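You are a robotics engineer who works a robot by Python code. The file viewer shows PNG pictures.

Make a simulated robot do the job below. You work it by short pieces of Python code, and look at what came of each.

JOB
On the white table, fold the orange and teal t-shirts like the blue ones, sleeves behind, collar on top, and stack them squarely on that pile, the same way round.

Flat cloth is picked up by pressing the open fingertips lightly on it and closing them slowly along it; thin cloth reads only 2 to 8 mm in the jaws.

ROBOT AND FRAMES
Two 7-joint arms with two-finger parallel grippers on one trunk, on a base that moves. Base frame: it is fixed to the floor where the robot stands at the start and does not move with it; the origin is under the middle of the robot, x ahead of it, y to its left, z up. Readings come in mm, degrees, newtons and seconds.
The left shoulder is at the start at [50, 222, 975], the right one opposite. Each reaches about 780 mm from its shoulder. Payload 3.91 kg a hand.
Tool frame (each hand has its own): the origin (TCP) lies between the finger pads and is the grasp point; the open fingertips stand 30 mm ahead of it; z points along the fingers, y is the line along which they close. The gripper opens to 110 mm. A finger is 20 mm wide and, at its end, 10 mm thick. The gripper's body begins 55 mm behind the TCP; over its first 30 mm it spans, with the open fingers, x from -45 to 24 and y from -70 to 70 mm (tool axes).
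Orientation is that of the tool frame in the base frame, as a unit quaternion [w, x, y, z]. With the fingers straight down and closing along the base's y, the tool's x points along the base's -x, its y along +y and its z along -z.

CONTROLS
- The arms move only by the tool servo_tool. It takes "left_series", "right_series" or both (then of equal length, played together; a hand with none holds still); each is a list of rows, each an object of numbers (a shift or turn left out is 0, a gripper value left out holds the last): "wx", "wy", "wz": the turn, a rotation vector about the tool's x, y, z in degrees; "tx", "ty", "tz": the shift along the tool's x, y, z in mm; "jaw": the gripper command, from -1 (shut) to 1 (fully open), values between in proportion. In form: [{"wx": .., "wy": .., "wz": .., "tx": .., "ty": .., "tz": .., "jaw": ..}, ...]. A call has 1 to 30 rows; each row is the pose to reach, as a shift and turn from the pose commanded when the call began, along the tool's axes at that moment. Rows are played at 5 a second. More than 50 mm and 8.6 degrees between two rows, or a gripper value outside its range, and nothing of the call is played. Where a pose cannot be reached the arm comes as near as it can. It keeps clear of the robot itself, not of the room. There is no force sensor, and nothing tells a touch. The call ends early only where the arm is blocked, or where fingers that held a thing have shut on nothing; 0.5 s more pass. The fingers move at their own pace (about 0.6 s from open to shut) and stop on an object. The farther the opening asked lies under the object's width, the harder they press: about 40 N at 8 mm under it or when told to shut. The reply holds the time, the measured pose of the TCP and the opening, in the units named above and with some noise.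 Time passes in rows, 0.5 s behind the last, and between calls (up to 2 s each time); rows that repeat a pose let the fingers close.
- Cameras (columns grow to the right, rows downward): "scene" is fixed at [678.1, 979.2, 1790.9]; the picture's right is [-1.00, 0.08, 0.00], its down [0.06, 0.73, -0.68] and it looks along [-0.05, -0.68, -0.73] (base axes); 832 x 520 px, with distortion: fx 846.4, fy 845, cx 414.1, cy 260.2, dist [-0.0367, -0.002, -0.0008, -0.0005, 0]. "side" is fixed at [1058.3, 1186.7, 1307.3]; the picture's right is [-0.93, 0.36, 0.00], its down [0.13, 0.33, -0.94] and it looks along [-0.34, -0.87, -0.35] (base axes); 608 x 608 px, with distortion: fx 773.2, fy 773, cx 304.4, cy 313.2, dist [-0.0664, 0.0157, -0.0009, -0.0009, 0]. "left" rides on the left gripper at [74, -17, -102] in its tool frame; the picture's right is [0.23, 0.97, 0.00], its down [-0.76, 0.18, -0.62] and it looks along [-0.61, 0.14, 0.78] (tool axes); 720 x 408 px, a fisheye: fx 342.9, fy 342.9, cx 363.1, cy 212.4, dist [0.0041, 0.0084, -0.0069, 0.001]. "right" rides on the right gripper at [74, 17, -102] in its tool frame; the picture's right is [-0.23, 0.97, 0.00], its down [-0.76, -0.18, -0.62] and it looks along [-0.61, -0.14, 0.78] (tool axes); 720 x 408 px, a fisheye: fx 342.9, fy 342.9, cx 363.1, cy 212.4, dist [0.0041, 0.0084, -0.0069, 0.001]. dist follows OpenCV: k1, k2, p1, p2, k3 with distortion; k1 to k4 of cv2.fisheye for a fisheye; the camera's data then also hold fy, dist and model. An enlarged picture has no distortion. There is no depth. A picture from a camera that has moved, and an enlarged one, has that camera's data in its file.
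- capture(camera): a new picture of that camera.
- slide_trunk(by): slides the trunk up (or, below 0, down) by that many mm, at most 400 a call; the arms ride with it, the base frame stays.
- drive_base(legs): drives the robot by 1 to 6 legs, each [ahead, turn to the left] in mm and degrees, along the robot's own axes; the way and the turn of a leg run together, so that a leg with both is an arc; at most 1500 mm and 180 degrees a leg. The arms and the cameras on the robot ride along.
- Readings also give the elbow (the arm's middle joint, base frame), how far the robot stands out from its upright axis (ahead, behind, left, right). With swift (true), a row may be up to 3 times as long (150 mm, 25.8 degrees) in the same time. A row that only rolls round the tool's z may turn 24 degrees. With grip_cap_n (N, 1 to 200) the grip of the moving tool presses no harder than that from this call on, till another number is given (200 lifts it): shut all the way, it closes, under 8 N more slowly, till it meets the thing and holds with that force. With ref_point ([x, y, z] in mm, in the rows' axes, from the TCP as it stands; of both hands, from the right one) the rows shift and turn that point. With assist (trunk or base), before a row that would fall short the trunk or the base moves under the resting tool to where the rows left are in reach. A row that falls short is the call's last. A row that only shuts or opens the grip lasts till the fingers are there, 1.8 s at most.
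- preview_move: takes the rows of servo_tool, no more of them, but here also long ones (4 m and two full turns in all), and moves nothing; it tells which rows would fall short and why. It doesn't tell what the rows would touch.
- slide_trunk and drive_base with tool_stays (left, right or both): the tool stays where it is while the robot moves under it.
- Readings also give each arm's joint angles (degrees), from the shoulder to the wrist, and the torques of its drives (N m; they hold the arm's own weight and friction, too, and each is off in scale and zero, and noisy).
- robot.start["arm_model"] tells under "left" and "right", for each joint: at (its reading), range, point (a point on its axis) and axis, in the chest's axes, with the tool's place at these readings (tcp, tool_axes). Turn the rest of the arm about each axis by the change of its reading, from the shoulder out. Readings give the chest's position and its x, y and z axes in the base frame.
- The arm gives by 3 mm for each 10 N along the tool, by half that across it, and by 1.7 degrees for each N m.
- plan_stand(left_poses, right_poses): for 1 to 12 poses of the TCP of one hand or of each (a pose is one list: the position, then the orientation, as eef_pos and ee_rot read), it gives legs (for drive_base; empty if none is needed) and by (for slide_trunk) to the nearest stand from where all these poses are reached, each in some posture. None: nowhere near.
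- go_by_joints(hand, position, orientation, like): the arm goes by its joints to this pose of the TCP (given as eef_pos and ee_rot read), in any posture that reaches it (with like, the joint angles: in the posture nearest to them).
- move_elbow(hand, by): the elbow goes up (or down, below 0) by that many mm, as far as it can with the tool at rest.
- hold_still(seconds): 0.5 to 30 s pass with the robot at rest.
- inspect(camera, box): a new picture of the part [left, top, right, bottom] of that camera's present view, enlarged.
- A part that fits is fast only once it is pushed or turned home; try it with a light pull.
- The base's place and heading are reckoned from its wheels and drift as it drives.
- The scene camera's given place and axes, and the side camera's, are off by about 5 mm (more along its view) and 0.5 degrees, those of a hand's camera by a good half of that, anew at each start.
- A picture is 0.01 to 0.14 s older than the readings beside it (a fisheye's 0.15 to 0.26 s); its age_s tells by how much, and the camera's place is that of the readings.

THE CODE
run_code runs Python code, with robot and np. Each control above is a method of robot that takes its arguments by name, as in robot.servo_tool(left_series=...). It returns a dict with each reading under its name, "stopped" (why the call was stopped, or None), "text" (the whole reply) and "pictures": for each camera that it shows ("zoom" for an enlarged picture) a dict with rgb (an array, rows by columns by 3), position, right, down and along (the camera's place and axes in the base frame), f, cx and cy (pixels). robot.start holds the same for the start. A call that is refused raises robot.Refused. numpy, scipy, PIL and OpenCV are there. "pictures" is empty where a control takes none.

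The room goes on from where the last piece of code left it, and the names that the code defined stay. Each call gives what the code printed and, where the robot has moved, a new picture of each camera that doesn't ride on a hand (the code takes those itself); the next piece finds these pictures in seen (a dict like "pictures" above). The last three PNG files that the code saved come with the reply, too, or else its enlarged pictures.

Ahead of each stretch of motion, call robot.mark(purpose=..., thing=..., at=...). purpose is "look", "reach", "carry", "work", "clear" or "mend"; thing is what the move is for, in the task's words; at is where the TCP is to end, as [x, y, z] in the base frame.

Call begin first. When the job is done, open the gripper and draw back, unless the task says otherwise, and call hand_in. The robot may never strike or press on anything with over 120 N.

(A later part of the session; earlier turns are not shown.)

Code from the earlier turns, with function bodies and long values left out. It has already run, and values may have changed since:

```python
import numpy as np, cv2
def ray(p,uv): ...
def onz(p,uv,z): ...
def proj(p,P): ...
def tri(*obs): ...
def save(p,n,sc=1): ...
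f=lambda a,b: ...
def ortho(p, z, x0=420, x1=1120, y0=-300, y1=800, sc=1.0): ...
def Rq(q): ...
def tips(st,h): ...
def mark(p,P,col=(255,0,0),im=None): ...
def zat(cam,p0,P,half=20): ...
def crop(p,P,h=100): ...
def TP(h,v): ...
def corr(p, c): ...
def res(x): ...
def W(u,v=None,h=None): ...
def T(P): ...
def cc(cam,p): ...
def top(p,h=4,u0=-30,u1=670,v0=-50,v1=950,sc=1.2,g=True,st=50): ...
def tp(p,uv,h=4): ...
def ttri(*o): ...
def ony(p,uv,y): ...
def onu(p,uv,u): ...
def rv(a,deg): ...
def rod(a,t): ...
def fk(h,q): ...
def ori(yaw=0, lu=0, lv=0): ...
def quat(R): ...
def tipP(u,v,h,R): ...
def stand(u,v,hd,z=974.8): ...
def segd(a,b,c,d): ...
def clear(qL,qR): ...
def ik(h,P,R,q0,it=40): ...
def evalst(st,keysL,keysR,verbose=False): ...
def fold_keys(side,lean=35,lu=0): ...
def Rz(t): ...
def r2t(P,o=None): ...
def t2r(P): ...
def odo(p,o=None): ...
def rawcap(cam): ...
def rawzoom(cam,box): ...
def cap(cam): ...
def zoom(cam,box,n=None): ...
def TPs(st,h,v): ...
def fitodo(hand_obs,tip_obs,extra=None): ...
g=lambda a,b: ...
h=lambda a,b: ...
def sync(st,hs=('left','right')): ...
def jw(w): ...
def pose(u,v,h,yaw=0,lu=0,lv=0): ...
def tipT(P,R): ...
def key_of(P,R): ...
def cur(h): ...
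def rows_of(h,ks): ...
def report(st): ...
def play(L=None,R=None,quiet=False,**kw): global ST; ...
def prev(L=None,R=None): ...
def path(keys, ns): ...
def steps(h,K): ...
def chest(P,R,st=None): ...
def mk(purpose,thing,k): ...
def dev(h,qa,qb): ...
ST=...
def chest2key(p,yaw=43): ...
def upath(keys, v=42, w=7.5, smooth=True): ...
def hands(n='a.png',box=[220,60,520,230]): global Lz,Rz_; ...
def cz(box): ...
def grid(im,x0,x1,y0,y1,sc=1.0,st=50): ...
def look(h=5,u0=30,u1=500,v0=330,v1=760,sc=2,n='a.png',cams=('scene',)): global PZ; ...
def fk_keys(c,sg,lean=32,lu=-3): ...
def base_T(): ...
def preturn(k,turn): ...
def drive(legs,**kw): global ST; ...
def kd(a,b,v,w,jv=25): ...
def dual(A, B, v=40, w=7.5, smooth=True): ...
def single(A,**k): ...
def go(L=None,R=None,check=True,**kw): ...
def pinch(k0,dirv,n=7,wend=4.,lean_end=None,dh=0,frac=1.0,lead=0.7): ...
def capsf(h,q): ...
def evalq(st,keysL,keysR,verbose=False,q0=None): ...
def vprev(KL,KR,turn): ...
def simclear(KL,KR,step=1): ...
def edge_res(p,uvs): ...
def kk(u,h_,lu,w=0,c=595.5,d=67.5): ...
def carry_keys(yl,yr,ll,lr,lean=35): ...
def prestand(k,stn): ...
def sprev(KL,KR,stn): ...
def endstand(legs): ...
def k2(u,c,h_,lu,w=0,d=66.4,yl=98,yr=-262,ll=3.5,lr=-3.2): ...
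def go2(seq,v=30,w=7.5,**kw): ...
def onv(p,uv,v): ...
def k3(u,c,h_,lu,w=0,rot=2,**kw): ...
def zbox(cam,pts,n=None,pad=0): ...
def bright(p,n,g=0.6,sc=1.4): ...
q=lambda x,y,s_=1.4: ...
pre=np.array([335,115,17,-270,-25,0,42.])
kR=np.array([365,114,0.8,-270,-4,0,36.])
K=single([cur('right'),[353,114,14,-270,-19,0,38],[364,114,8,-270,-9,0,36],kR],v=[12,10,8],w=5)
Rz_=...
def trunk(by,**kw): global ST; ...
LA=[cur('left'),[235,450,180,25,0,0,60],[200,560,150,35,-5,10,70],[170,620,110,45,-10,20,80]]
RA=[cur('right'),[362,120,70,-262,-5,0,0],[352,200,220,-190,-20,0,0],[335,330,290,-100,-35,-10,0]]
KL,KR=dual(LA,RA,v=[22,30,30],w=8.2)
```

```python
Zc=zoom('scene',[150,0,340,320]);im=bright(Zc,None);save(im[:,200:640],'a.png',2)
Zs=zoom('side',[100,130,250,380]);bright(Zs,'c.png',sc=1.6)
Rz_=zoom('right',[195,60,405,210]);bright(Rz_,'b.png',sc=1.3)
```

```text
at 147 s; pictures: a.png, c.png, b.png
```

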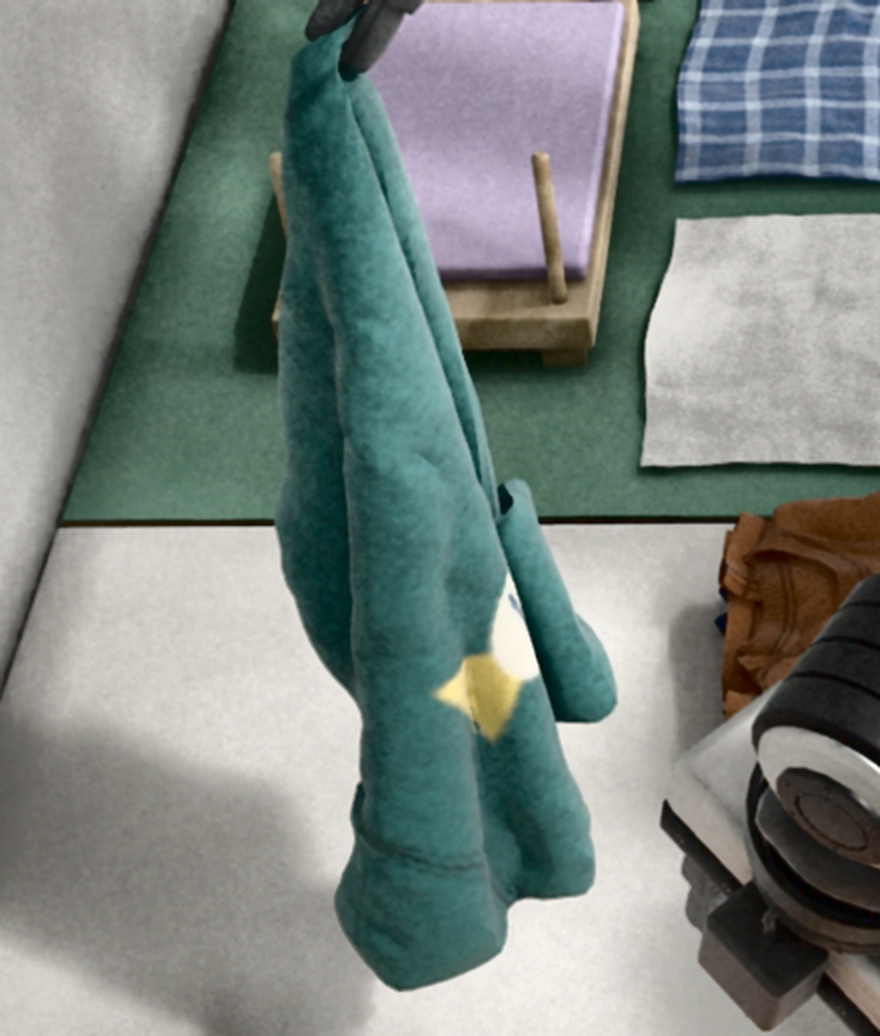

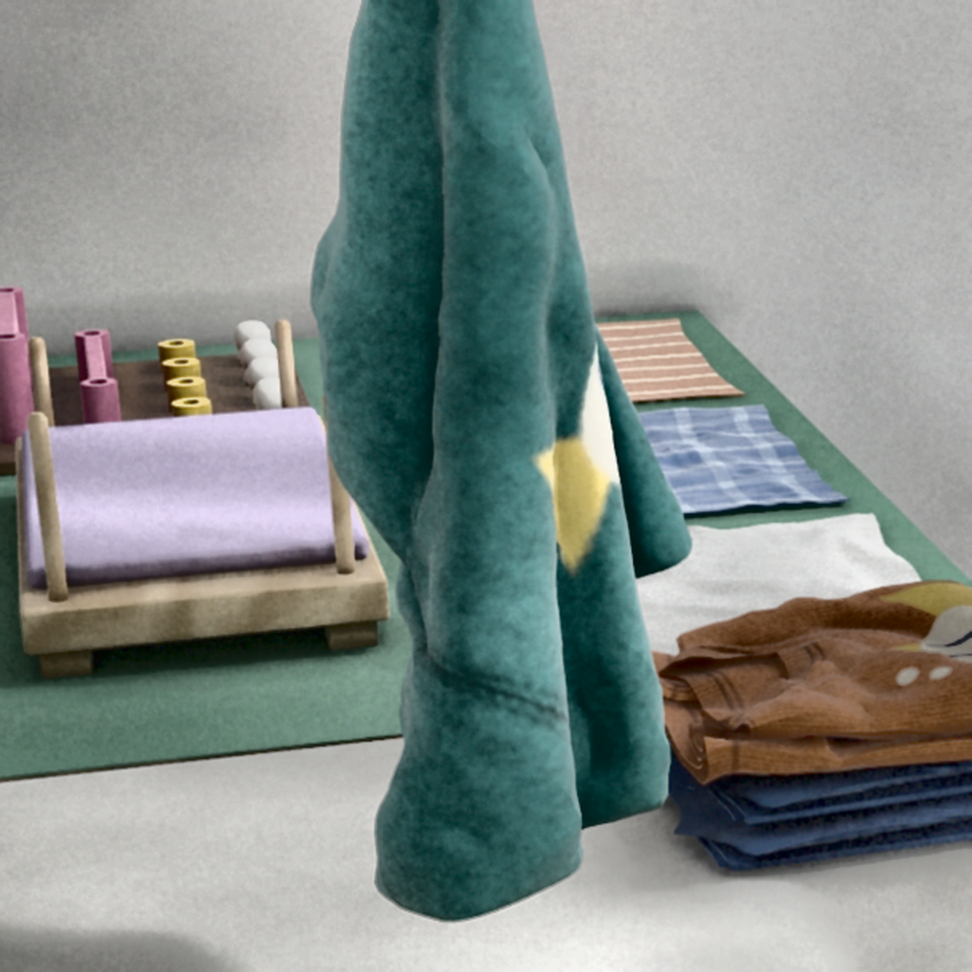

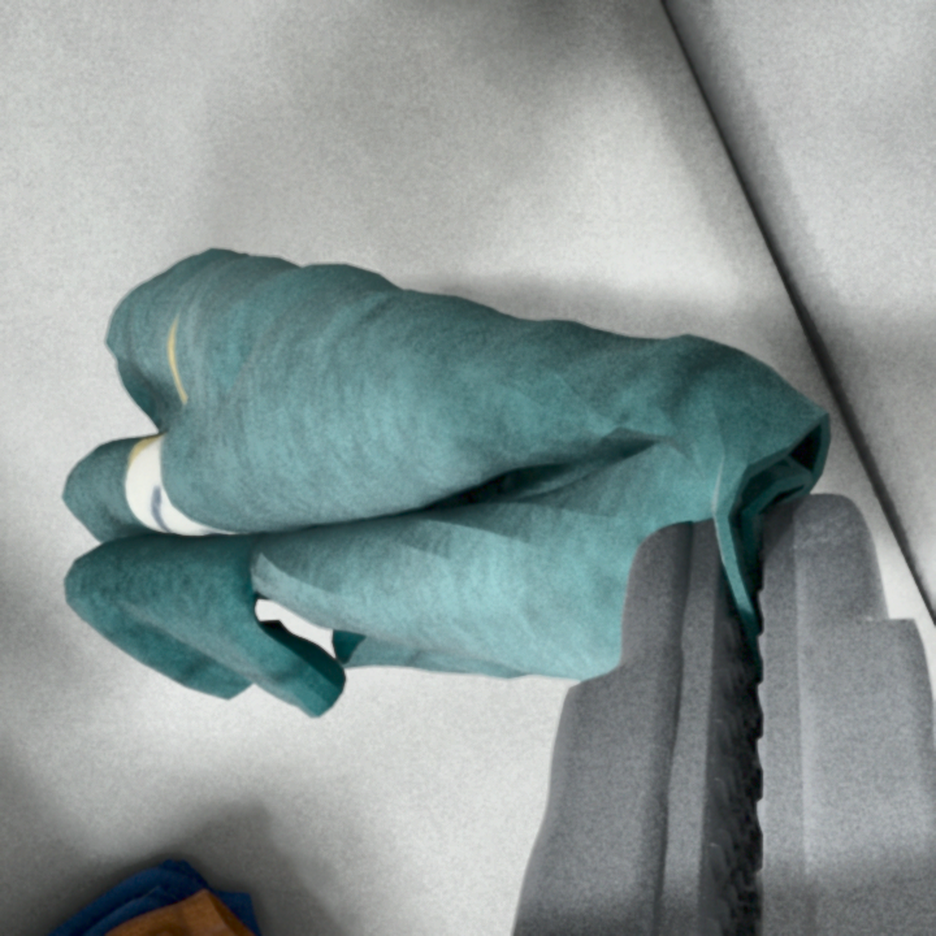

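```python
LA=[cur('left'),[225,560,260,20,-20,32,70]]
RA=[cur('right'),[320,350,503,20,-28,-14,0]]
KL,KR=dual(LA,RA,v=30,w=7)
print(len(KL),simclear(KL,KR,3))
mk('work','teal t-shirt',RA[-1])
if go(L=KL,R=KR):
    Zc=zoom('scene',[150,0,340,320]);im=bright(Zc,None);save(im[:,200:640],'a.png',2)
    Zs=zoom('side',[100,130,250,380]);bright(Zs,'c.png',sc=1.6)
    Lp=cap('left');Rp=cap('right');save(np.vstack([Lp['rgb'],Rp['rgb']]),'b.png',1.5)
```

```text
18 [(286, 190, 0), (270, 190, 0), (260, 189, 0), (261, 188, 0), (272, 188, 0), (276, 188, 0)]
left tip [225.7 559.8 260.9  20.2 -20.1  31.9] w 69.4 err [ 0.6 -0.3  1. ] q [110, 92, -103, 120, -69, 63, -133] tq [4.83, -4.29, 5.53, -0.15, 0.3, -0.52, 0.09]
right tip [319.7 350.3 503.3  20.  -27.8 -14.1] w 2.9 err [-0.2  0.2  0.4] q [125, 3, -82, 66, -81, 87, -134] tq [9.48, 2.19, 4.46, -4.35, -0.26, -0.33, -0.07]
t 150.6 chest [-178.   282.5  405.5] stopped None
at 152 s; pictures: scene, side, a.png, c.png, b.png
```

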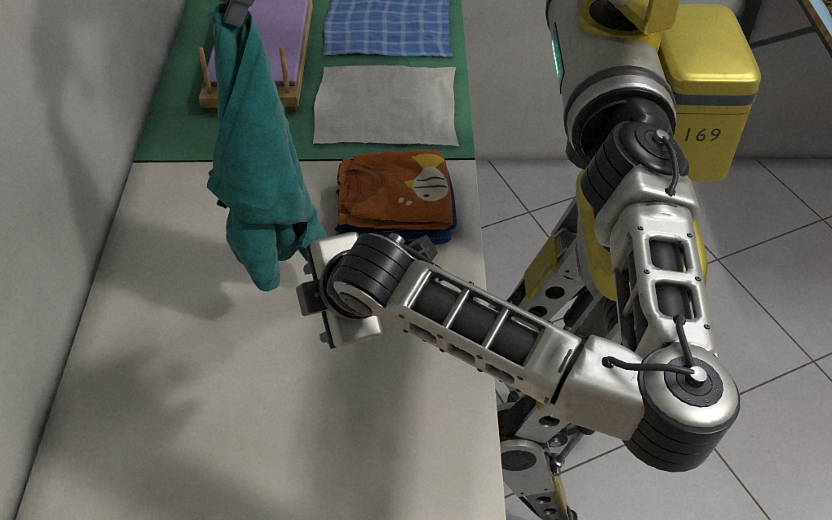

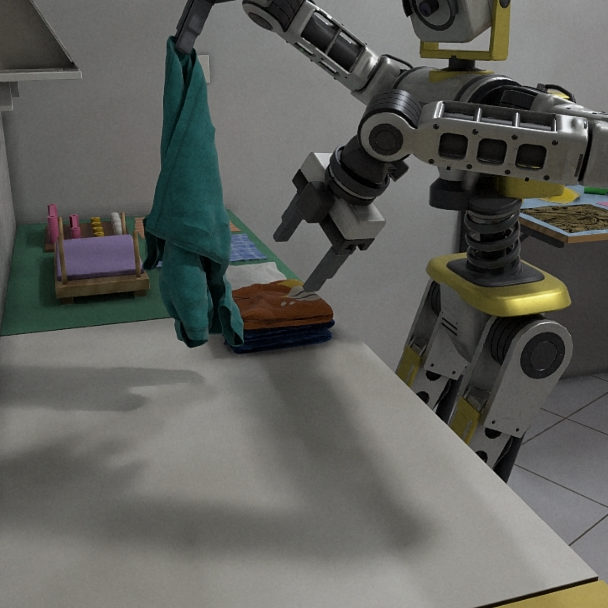

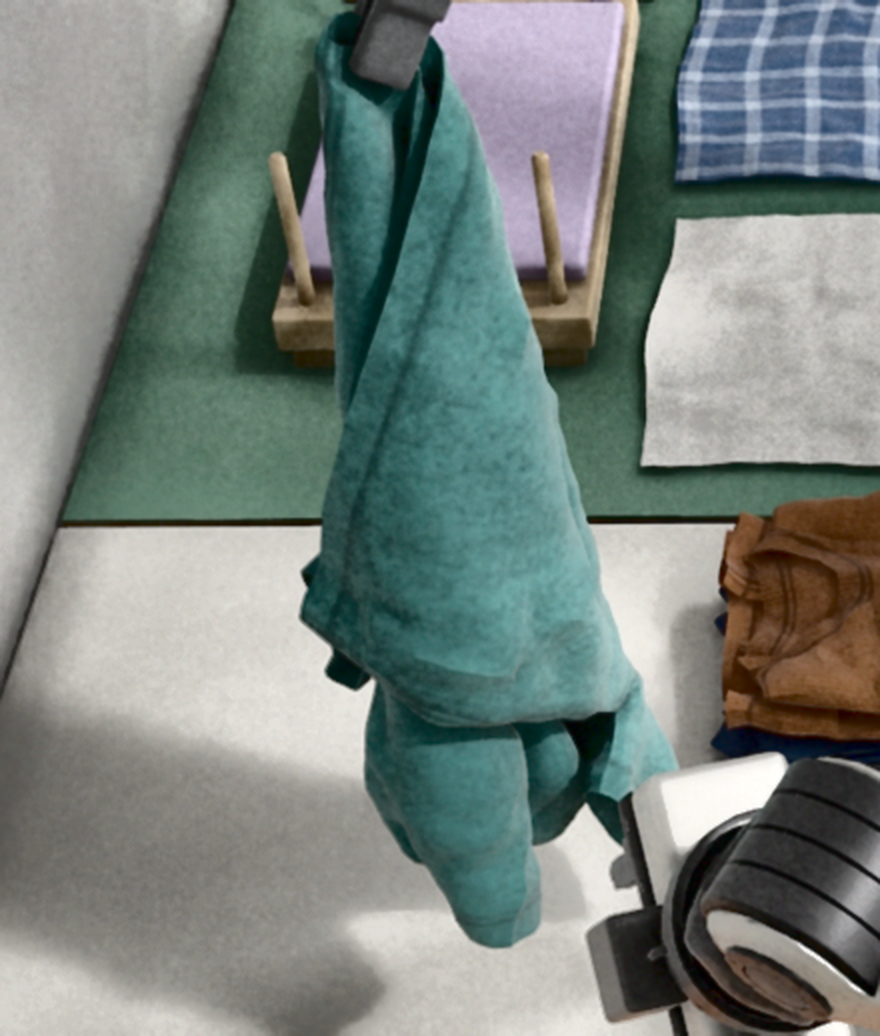

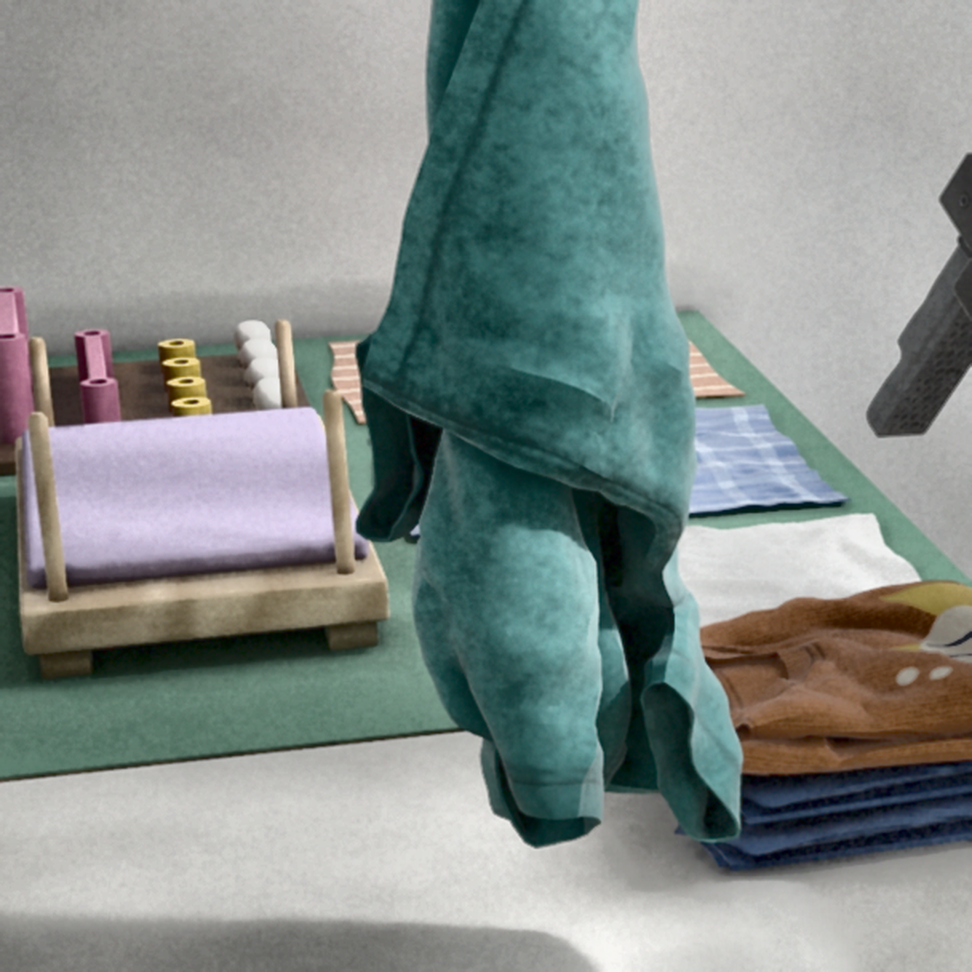

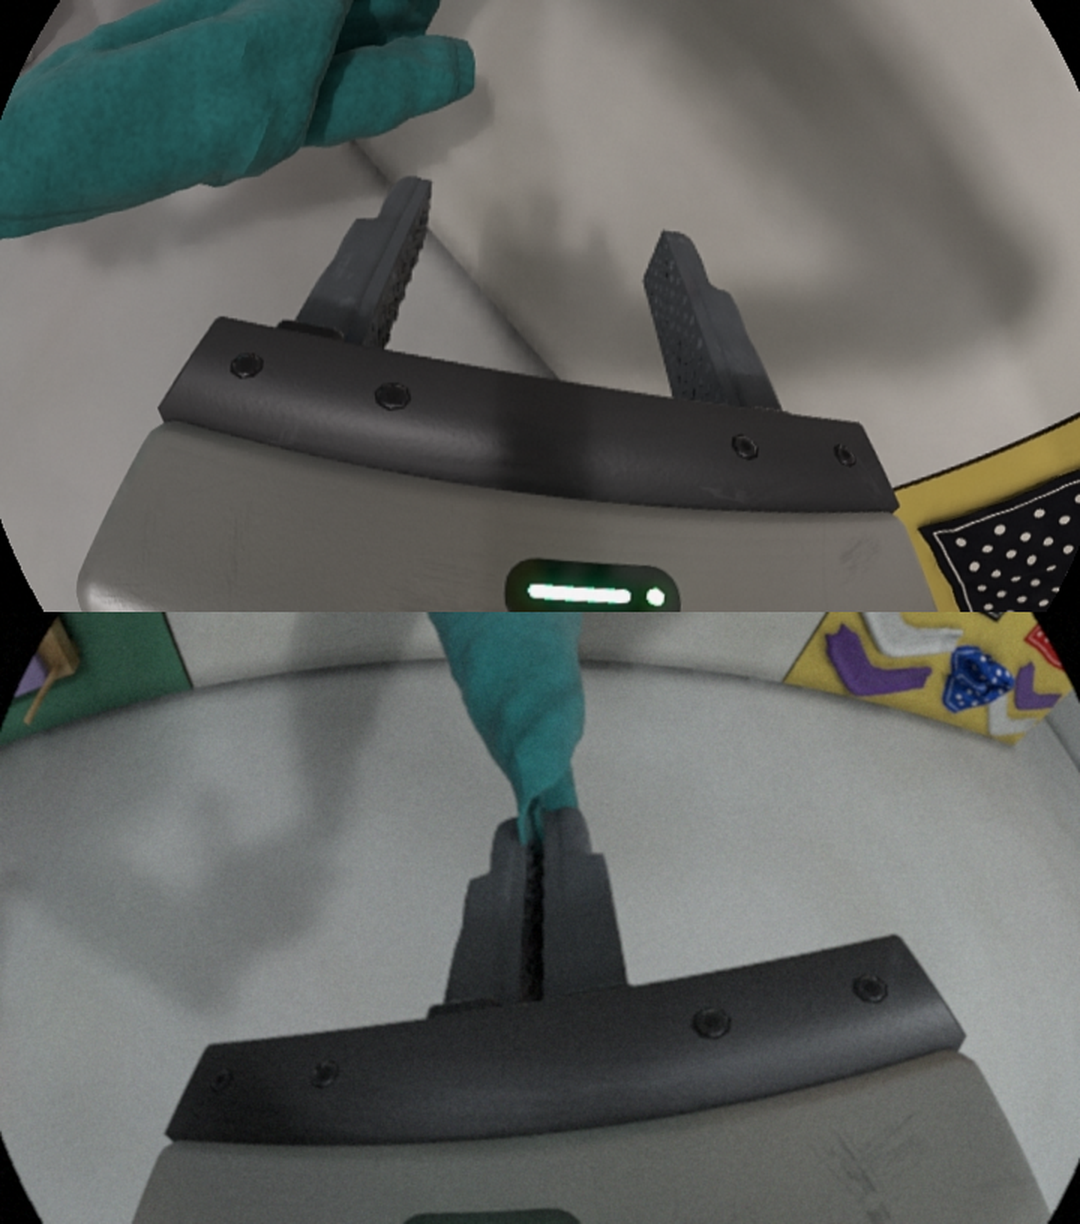

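```python
Zc=zoom('scene',[195,140,300,230]);bright(Zc,'a.png',sc=1.3)
Zs=zoom('side',[135,190,235,290]);bright(Zs,'c.png',sc=1.6)
Lz=zoom('left',[60,20,260,170]);bright(Lz,'b.png',sc=1.3)
```

```text
at 153 s; pictures: a.png, c.png, b.png
```

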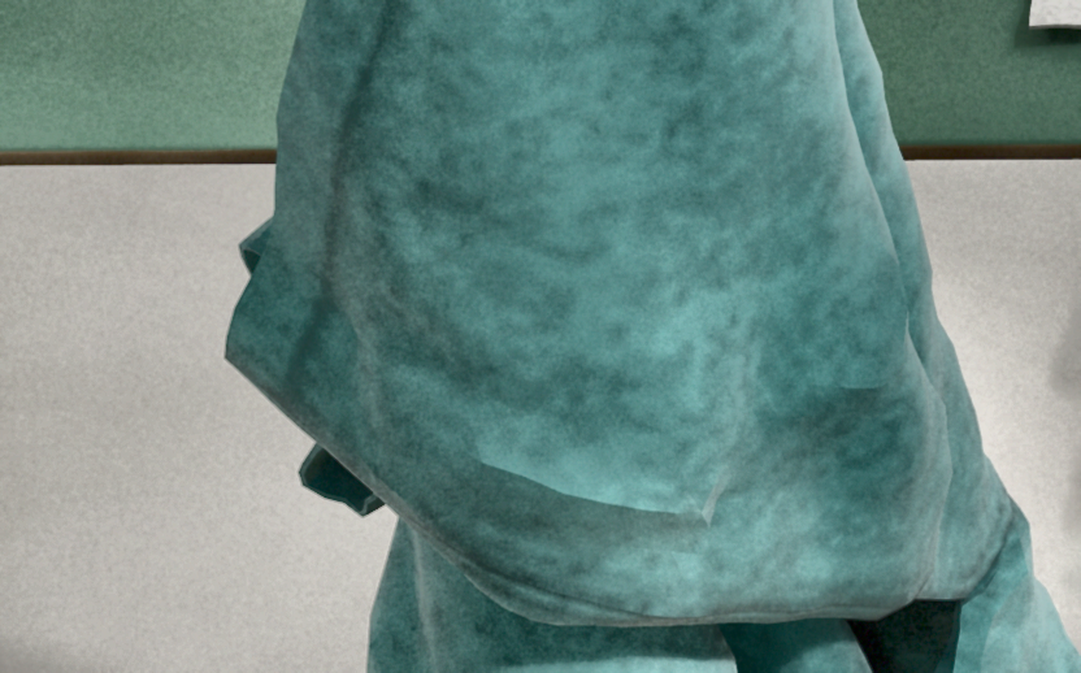

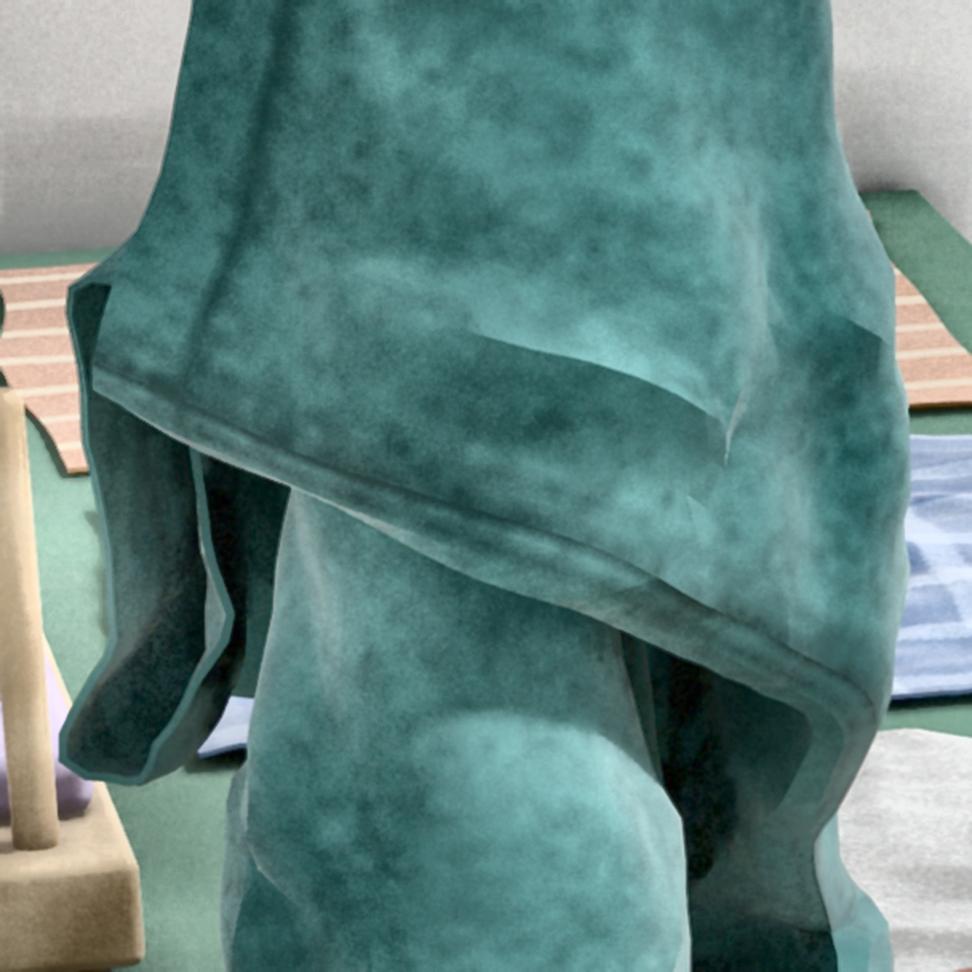

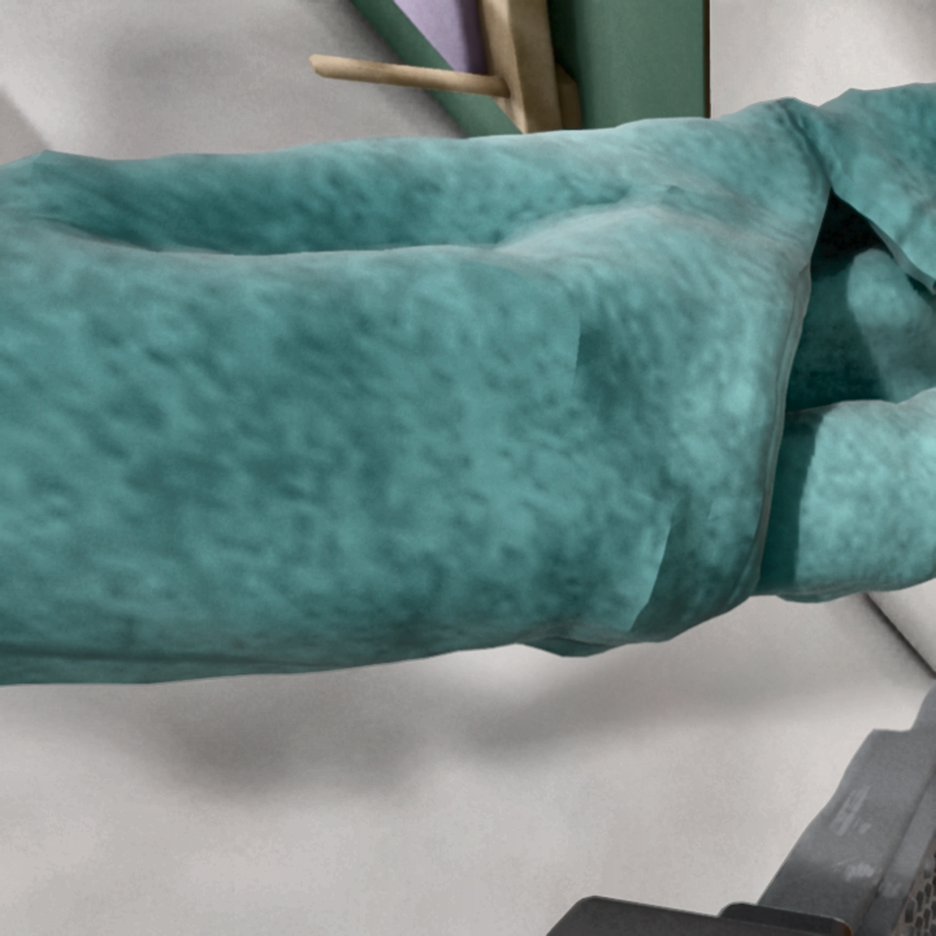

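```python
c3=lambda x,y:(x/1.3,y/1.3);s6=lambda x,y:(x/1.6,y/1.6)
for n,a,b in[('corner',(226,355),(94,388)),('crease tip',(708,522),(727,460)),('crease start',(481,462),(474,332)),('cuff top',(239,247),(70,288)),('cuff bottom',(301,473),(62,750))]:
    print(n,ttri((Zc,c3(*a)),(Zs,s6(*b))))
def curve_tri(pa,A,pb,B):
    # A: points in pa; B: polyline in pb
    B=np.array(B,float);Bd=np.vstack([np.linspace(B[i],B[i+1],30) for i in range(len(B)-1)])
    for a in A:
        r=[ttri((pa,a),(pb,b)) for b in Bd];i=int(np.argmin([x[1][0] for x in r]));print(r[i])
print('side edge');curve_tri(Zs,[s6(190,445),s6(300,490),s6(480,578),s6(620,628),s6(800,708)],Zc,[c3(*x) for x in[(226,355),(317,442),(385,500),(470,580),(530,620),(720,626),(900,605)]])
print('hem stitch');curve_tri(Zc,[c3(292,390),c3(325,300),c3(338,170),c3(375,40)],Zs,[s6(*x) for x in[(183,410),(198,330),(240,230),(262,130),(283,0)]])
```

```text
corner (array([383.8, 368.2, 272. ]), [1.0, 1.0])
crease tip (array([298.7, 399.6, 261.7]), [0.1, 0.1])
crease start (array([333.9, 407.8, 284.5]), [0.8, 0.8])
cuff top (array([383.5, 350.3, 281.8]), [0.0, 0.0])
cuff bottom (array([388.6, 329.2, 207.3]), [0.5, 0.5])
side edge
(array([371.3, 378.1, 264.6]), [0.1, 0.1])
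(array([357.6, 389.4, 259.8]), [0.1, 0.1])
(array([335.5, 405.8, 249.3]), [0.0, 0.0])
(array([315.5, 401.1, 239. ]), [0.0, 0.0])
(array([285.8, 377.5, 217.7]), [0.0, 0.0])
hem stitch
(array([370.7, 380.6, 275.8]), [0.0, 0.0])
(array([363.2, 374.9, 291.2]), [0.0, 0.0])
(array([354.8, 379. , 323.8]), [0.0, 0.0])
(array([351.9, 344.4, 321.4]), [2.4, 2.4])
at 153 s; pictures: none, as the robot has not moved
```

```python
qR0=np.array(ST['right_joint angles']);qL0=np.array(ST['left_joint angles'])
res_=[]
for u,v in((200,380),(260,380),(200,450),(260,450),(140,400)):
    for lu,lv in((0,-20),(-15,-35),(10,-40),(0,-60),(20,-20)):
        best=None;q=qR0.copy()
        for y in range(20,160,10):
            q,e1,e2=ik('right',*chest(*pose(u,v,495,y,lu,lv)),q,25)
            if e1>2 or e2>1: break
            best=(y,q.round(0).tolist())
        print((u,v),(lu,lv),best)
```

```text
(200, 380) (0, -20) (70, [112.0, -3.0, -56.0, 67.0, -75.0, 107.0, -169.0])
(200, 380) (-15, -35) (70, [114.0, 13.0, -65.0, 93.0, -77.0, 81.0, -162.0])
(200, 380) (10, -40) (70, [101.0, 6.0, -52.0, 77.0, -67.0, 93.0, -169.0])
(200, 380) (0, -60) (70, [88.0, 16.0, -47.0, 99.0, -78.0, 73.0, -165.0])
(200, 380) (20, -20) (60, [117.0, -7.0, -70.0, 46.0, -51.0, 110.0, -169.0])
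(260, 380) (0, -20) (50, [121.0, -5.0, -77.0, 48.0, -61.0, 100.0, -167.0])
(260, 380) (-15, -35) (60, [112.0, 11.0, -67.0, 81.0, -77.0, 81.0, -163.0])
(260, 380) (10, -40) (60, [95.0, -7.0, -32.0, 59.0, -90.0, 108.0, -169.0])
(260, 380) (0, -60) (60, [88.0, 12.0, -46.0, 85.0, -77.0, 76.0, -167.0])
(260, 380) (20, -20) None
(200, 450) (0, -20) (60, [124.0, -13.0, -74.0, 51.0, -60.0, 96.0, -167.0])
(200, 450) (-15, -35) (70, [117.0, 1.0, -69.0, 82.0, -78.0, 78.0, -161.0])
(200, 450) (10, -40) (70, [102.0, -7.0, -50.0, 66.0, -76.0, 93.0, -169.0])
(200, 450) (0, -60) (70, [94.0, 8.0, -55.0, 91.0, -80.0, 65.0, -164.0])
(200, 450) (20, -20) None
(260, 450) (0, -20) None
(260, 450) (-15, -35) (60, [115.0, -1.0, -70.0, 69.0, -78.0, 78.0, -163.0])
(260, 450) (10, -40) (50, [111.0, -9.0, -64.0, 44.0, -61.0, 90.0, -166.0])
(260, 450) (0, -60) (60, [94.0, 4.0, -54.0, 76.0, -77.0, 69.0, -167.0])
(260, 450) (20, -20) None
(140, 400) (0, -20) (80, [117.0, -2.0, -61.0, 77.0, -66.0, 100.0, -169.0])
(140, 400) (-15, -35) (90, [110.0, 6.0, -55.0, 100.0, -84.0, 89.0, -169.0])
(140, 400) (10, -40) (80, [101.0, 5.0, -51.0, 88.0, -68.0, 89.0, -167.0])
(140, 400) (0, -60) (80, [92.0, 17.0, -51.0, 110.0, -79.0, 67.0, -163.0])
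(140, 400) (20, -20) (80, [107.0, -9.0, -50.0, 63.0, -65.0, 112.0, -169.0])
at 153 s; pictures: none, as the robot has not moved
```

```python
LA=[cur('left'),[255,575,300,25,10,25,45],[262,535,325,25,36,16,30]]
RA=[cur('right'),[235,372,500,48,-18,-20,0],[150,400,497,78,-10,-26,0]]
KL,KR=dual(LA,RA,v=22,w=7)
print(len(KL),simclear(KL,KR,3))
mk('reach','teal t-shirt',[166,464,265,25,36,16])
if go(L=KL,R=KR):
    Zc=zbox('scene',[(u,v,h_) for u in(90,260) for v in(400,500) for h_ in(220,330)]);bright(Zc,'a.png',sc=1.3)
    Zs=zbox('side',[(u,v,h_) for u in(90,260) for v in(400,500) for h_ in(200,350)]);bright(Zs,'c.png',sc=1.6)
    Lp=cap('left');Rp=cap('right');save(np.vstack([Lp['rgb'],Rp['rgb']]),'b.png',1.5)
```

```text
10 [(269, 188, 0), (238, 190, 0), (219, 191, 0), (187, 173, 0)]
left tip [262.2 534.4 325.7  24.9  35.8  15.7] w 31.4 err [ 0.1 -0.8  0.8] q [116, 37, -123, 60, -36, 115, -132] tq [13.33, -3.35, 3.94, -2.07, 0.57, 0.26, -0.01]
right tip [149.7 399.5 498.1  78.4  -9.7 -26. ] w 2.9 err [-0.1 -0.5  1.1] q [122, 5, -67, 87, -68, 88, -166] tq [8.58, 1.32, 4.99, -5.03, 0.01, -0.35, -0.04]
t 155.0 chest [-178.2  282.6  405.2] stopped None
at 156 s; pictures: scene, side, a.png, c.png, b.png
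```

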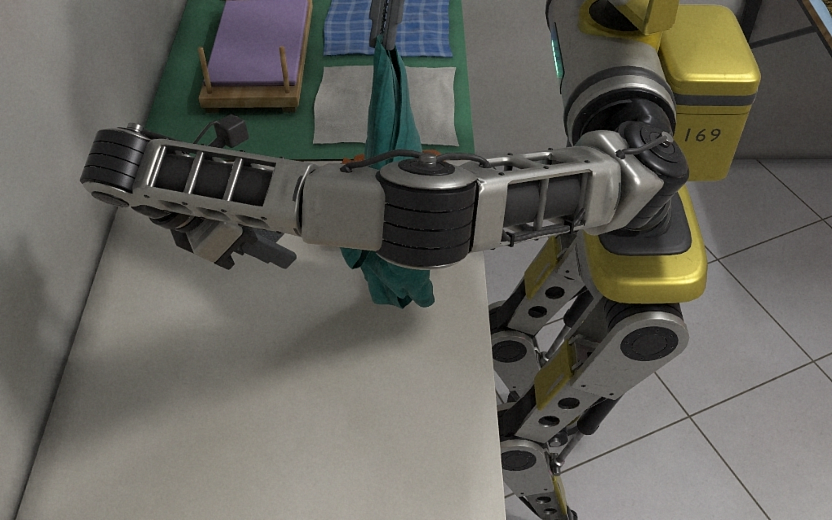

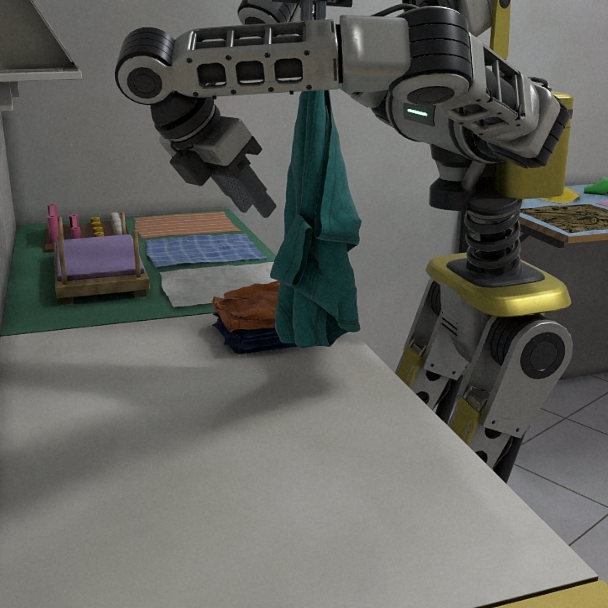

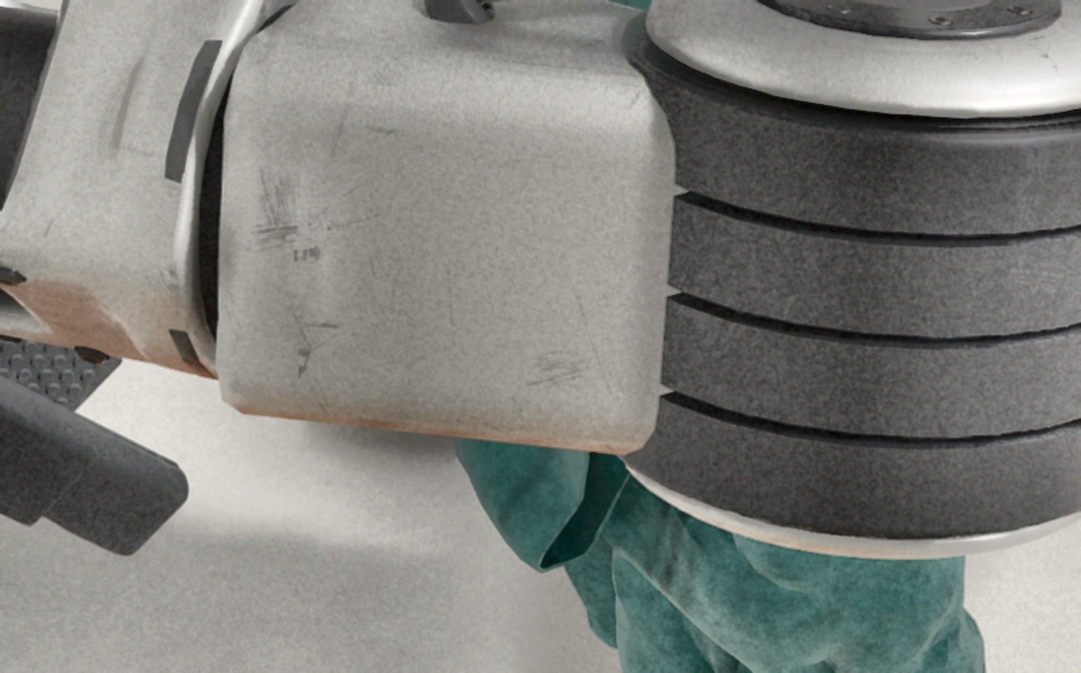

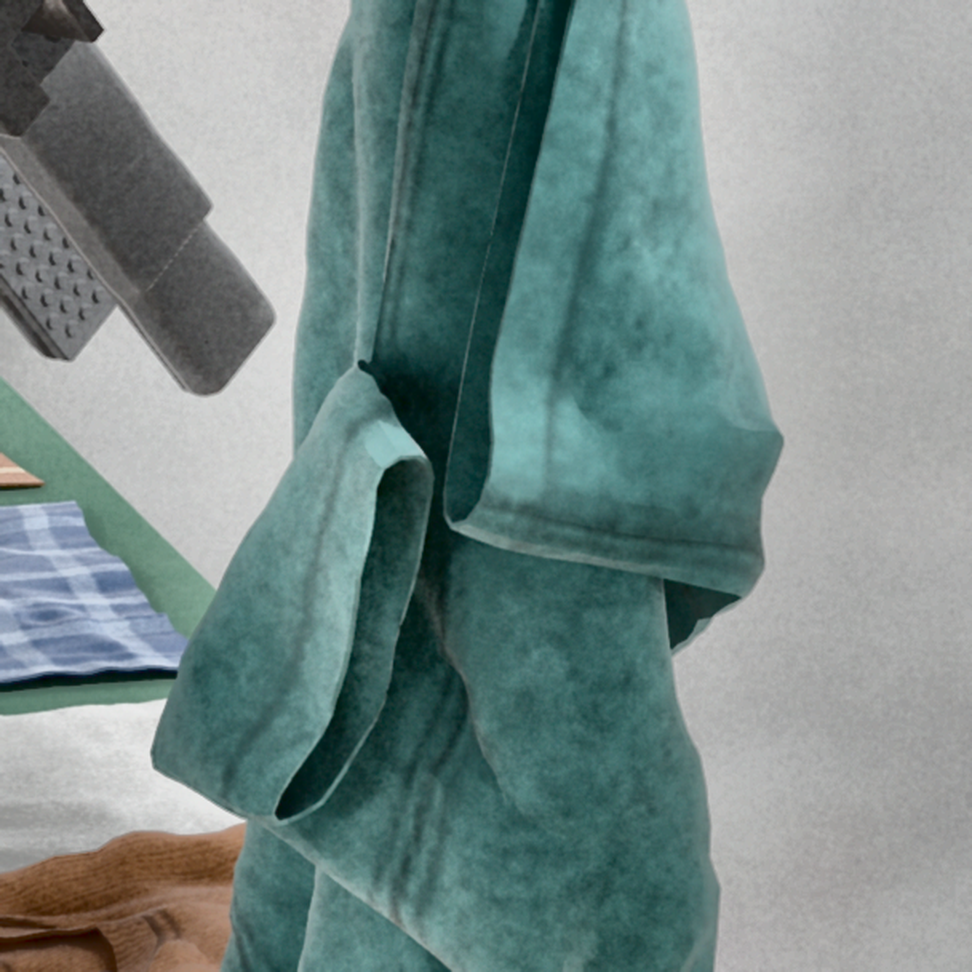

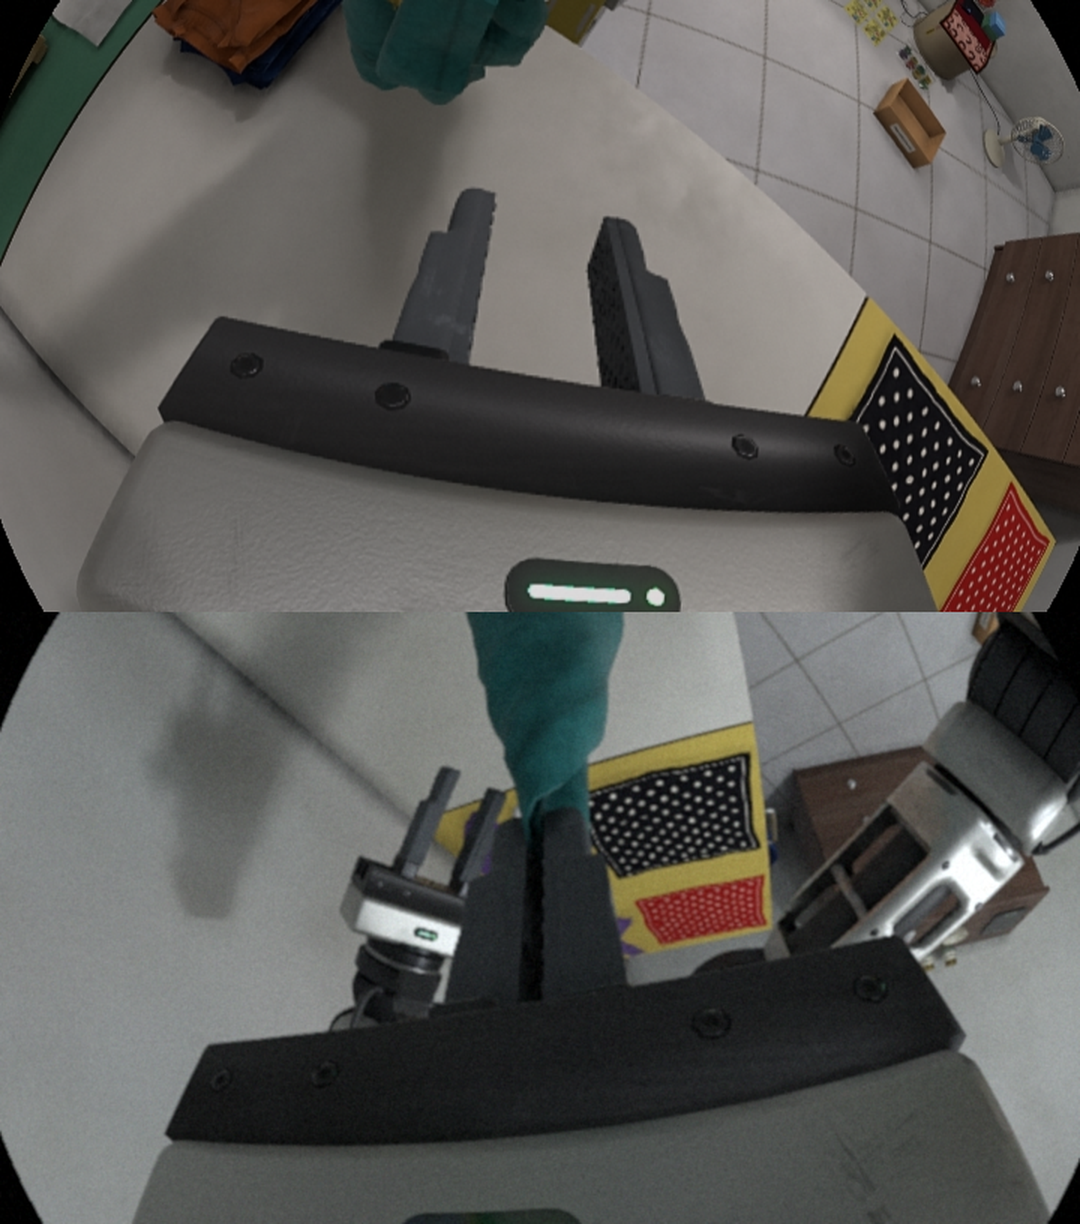

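```python
Lz=zoom('left',[180,0,440,40]);bright(Lz,'b.png',sc=1.4)
im=bright(Lz,None)
for uv in[(451,522),(430,462),(278,820),(492,400),(458,400),(600,562),(760,575)]:
    P=np.array([W(onv(Zs,s6(*uv),v)) for v in np.arange(400,520,10)])
    for j,u_ in enumerate(proj(Lz,P)):
        if uv in[(451,522),(430,462)]: cv2.circle(im,tuple(np.round(u_).astype(int).tolist()),2,(255,0,0) if j%5==0 else (255,255,0),-1)
save(im,'a.png',1.4)
```

```text
at 158 s; pictures: b.png, a.png
```

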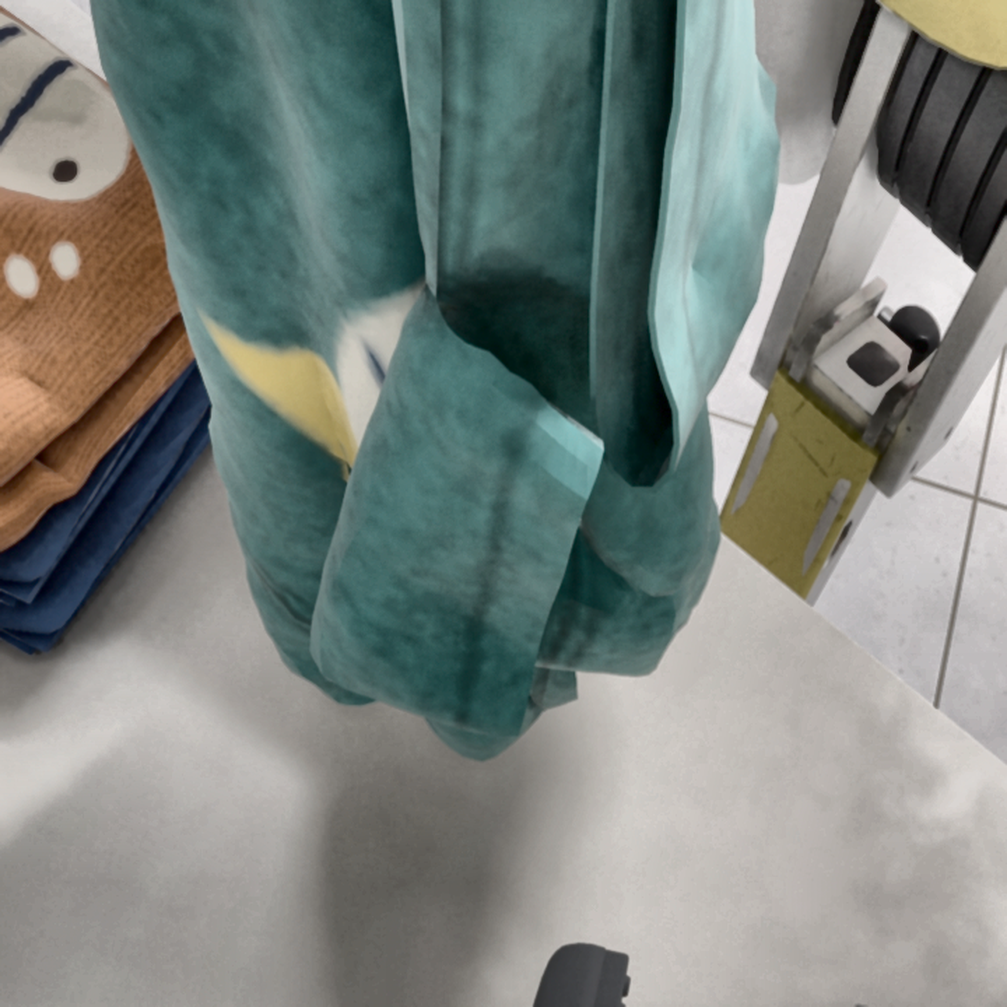

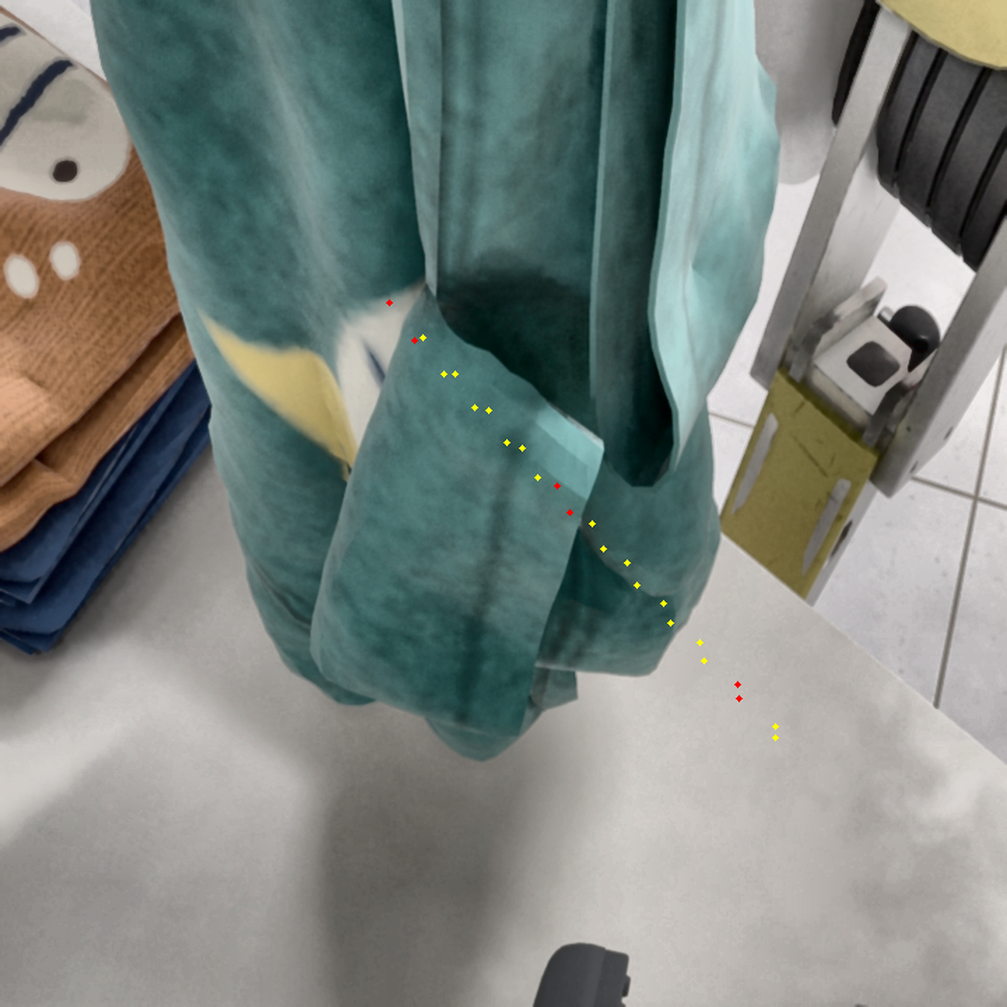

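```python
ims=[];ims2=[]
for i in range(4):
    Zs=zoom('side',[235,170,375,310]);ims.append(mark(Zs,r2t(tips(ST,'left')),im=bright(Zs,None))[:,:480])
    Lz=zoom('left',[180,0,440,40]);ims2.append(bright(Lz,None)[100:560,200:600])
save(np.hstack(ims[::3]),'a.png',1.5);save(np.hstack(ims2),'b.png')
```

```text
at 158 s; pictures: a.png, b.png
```

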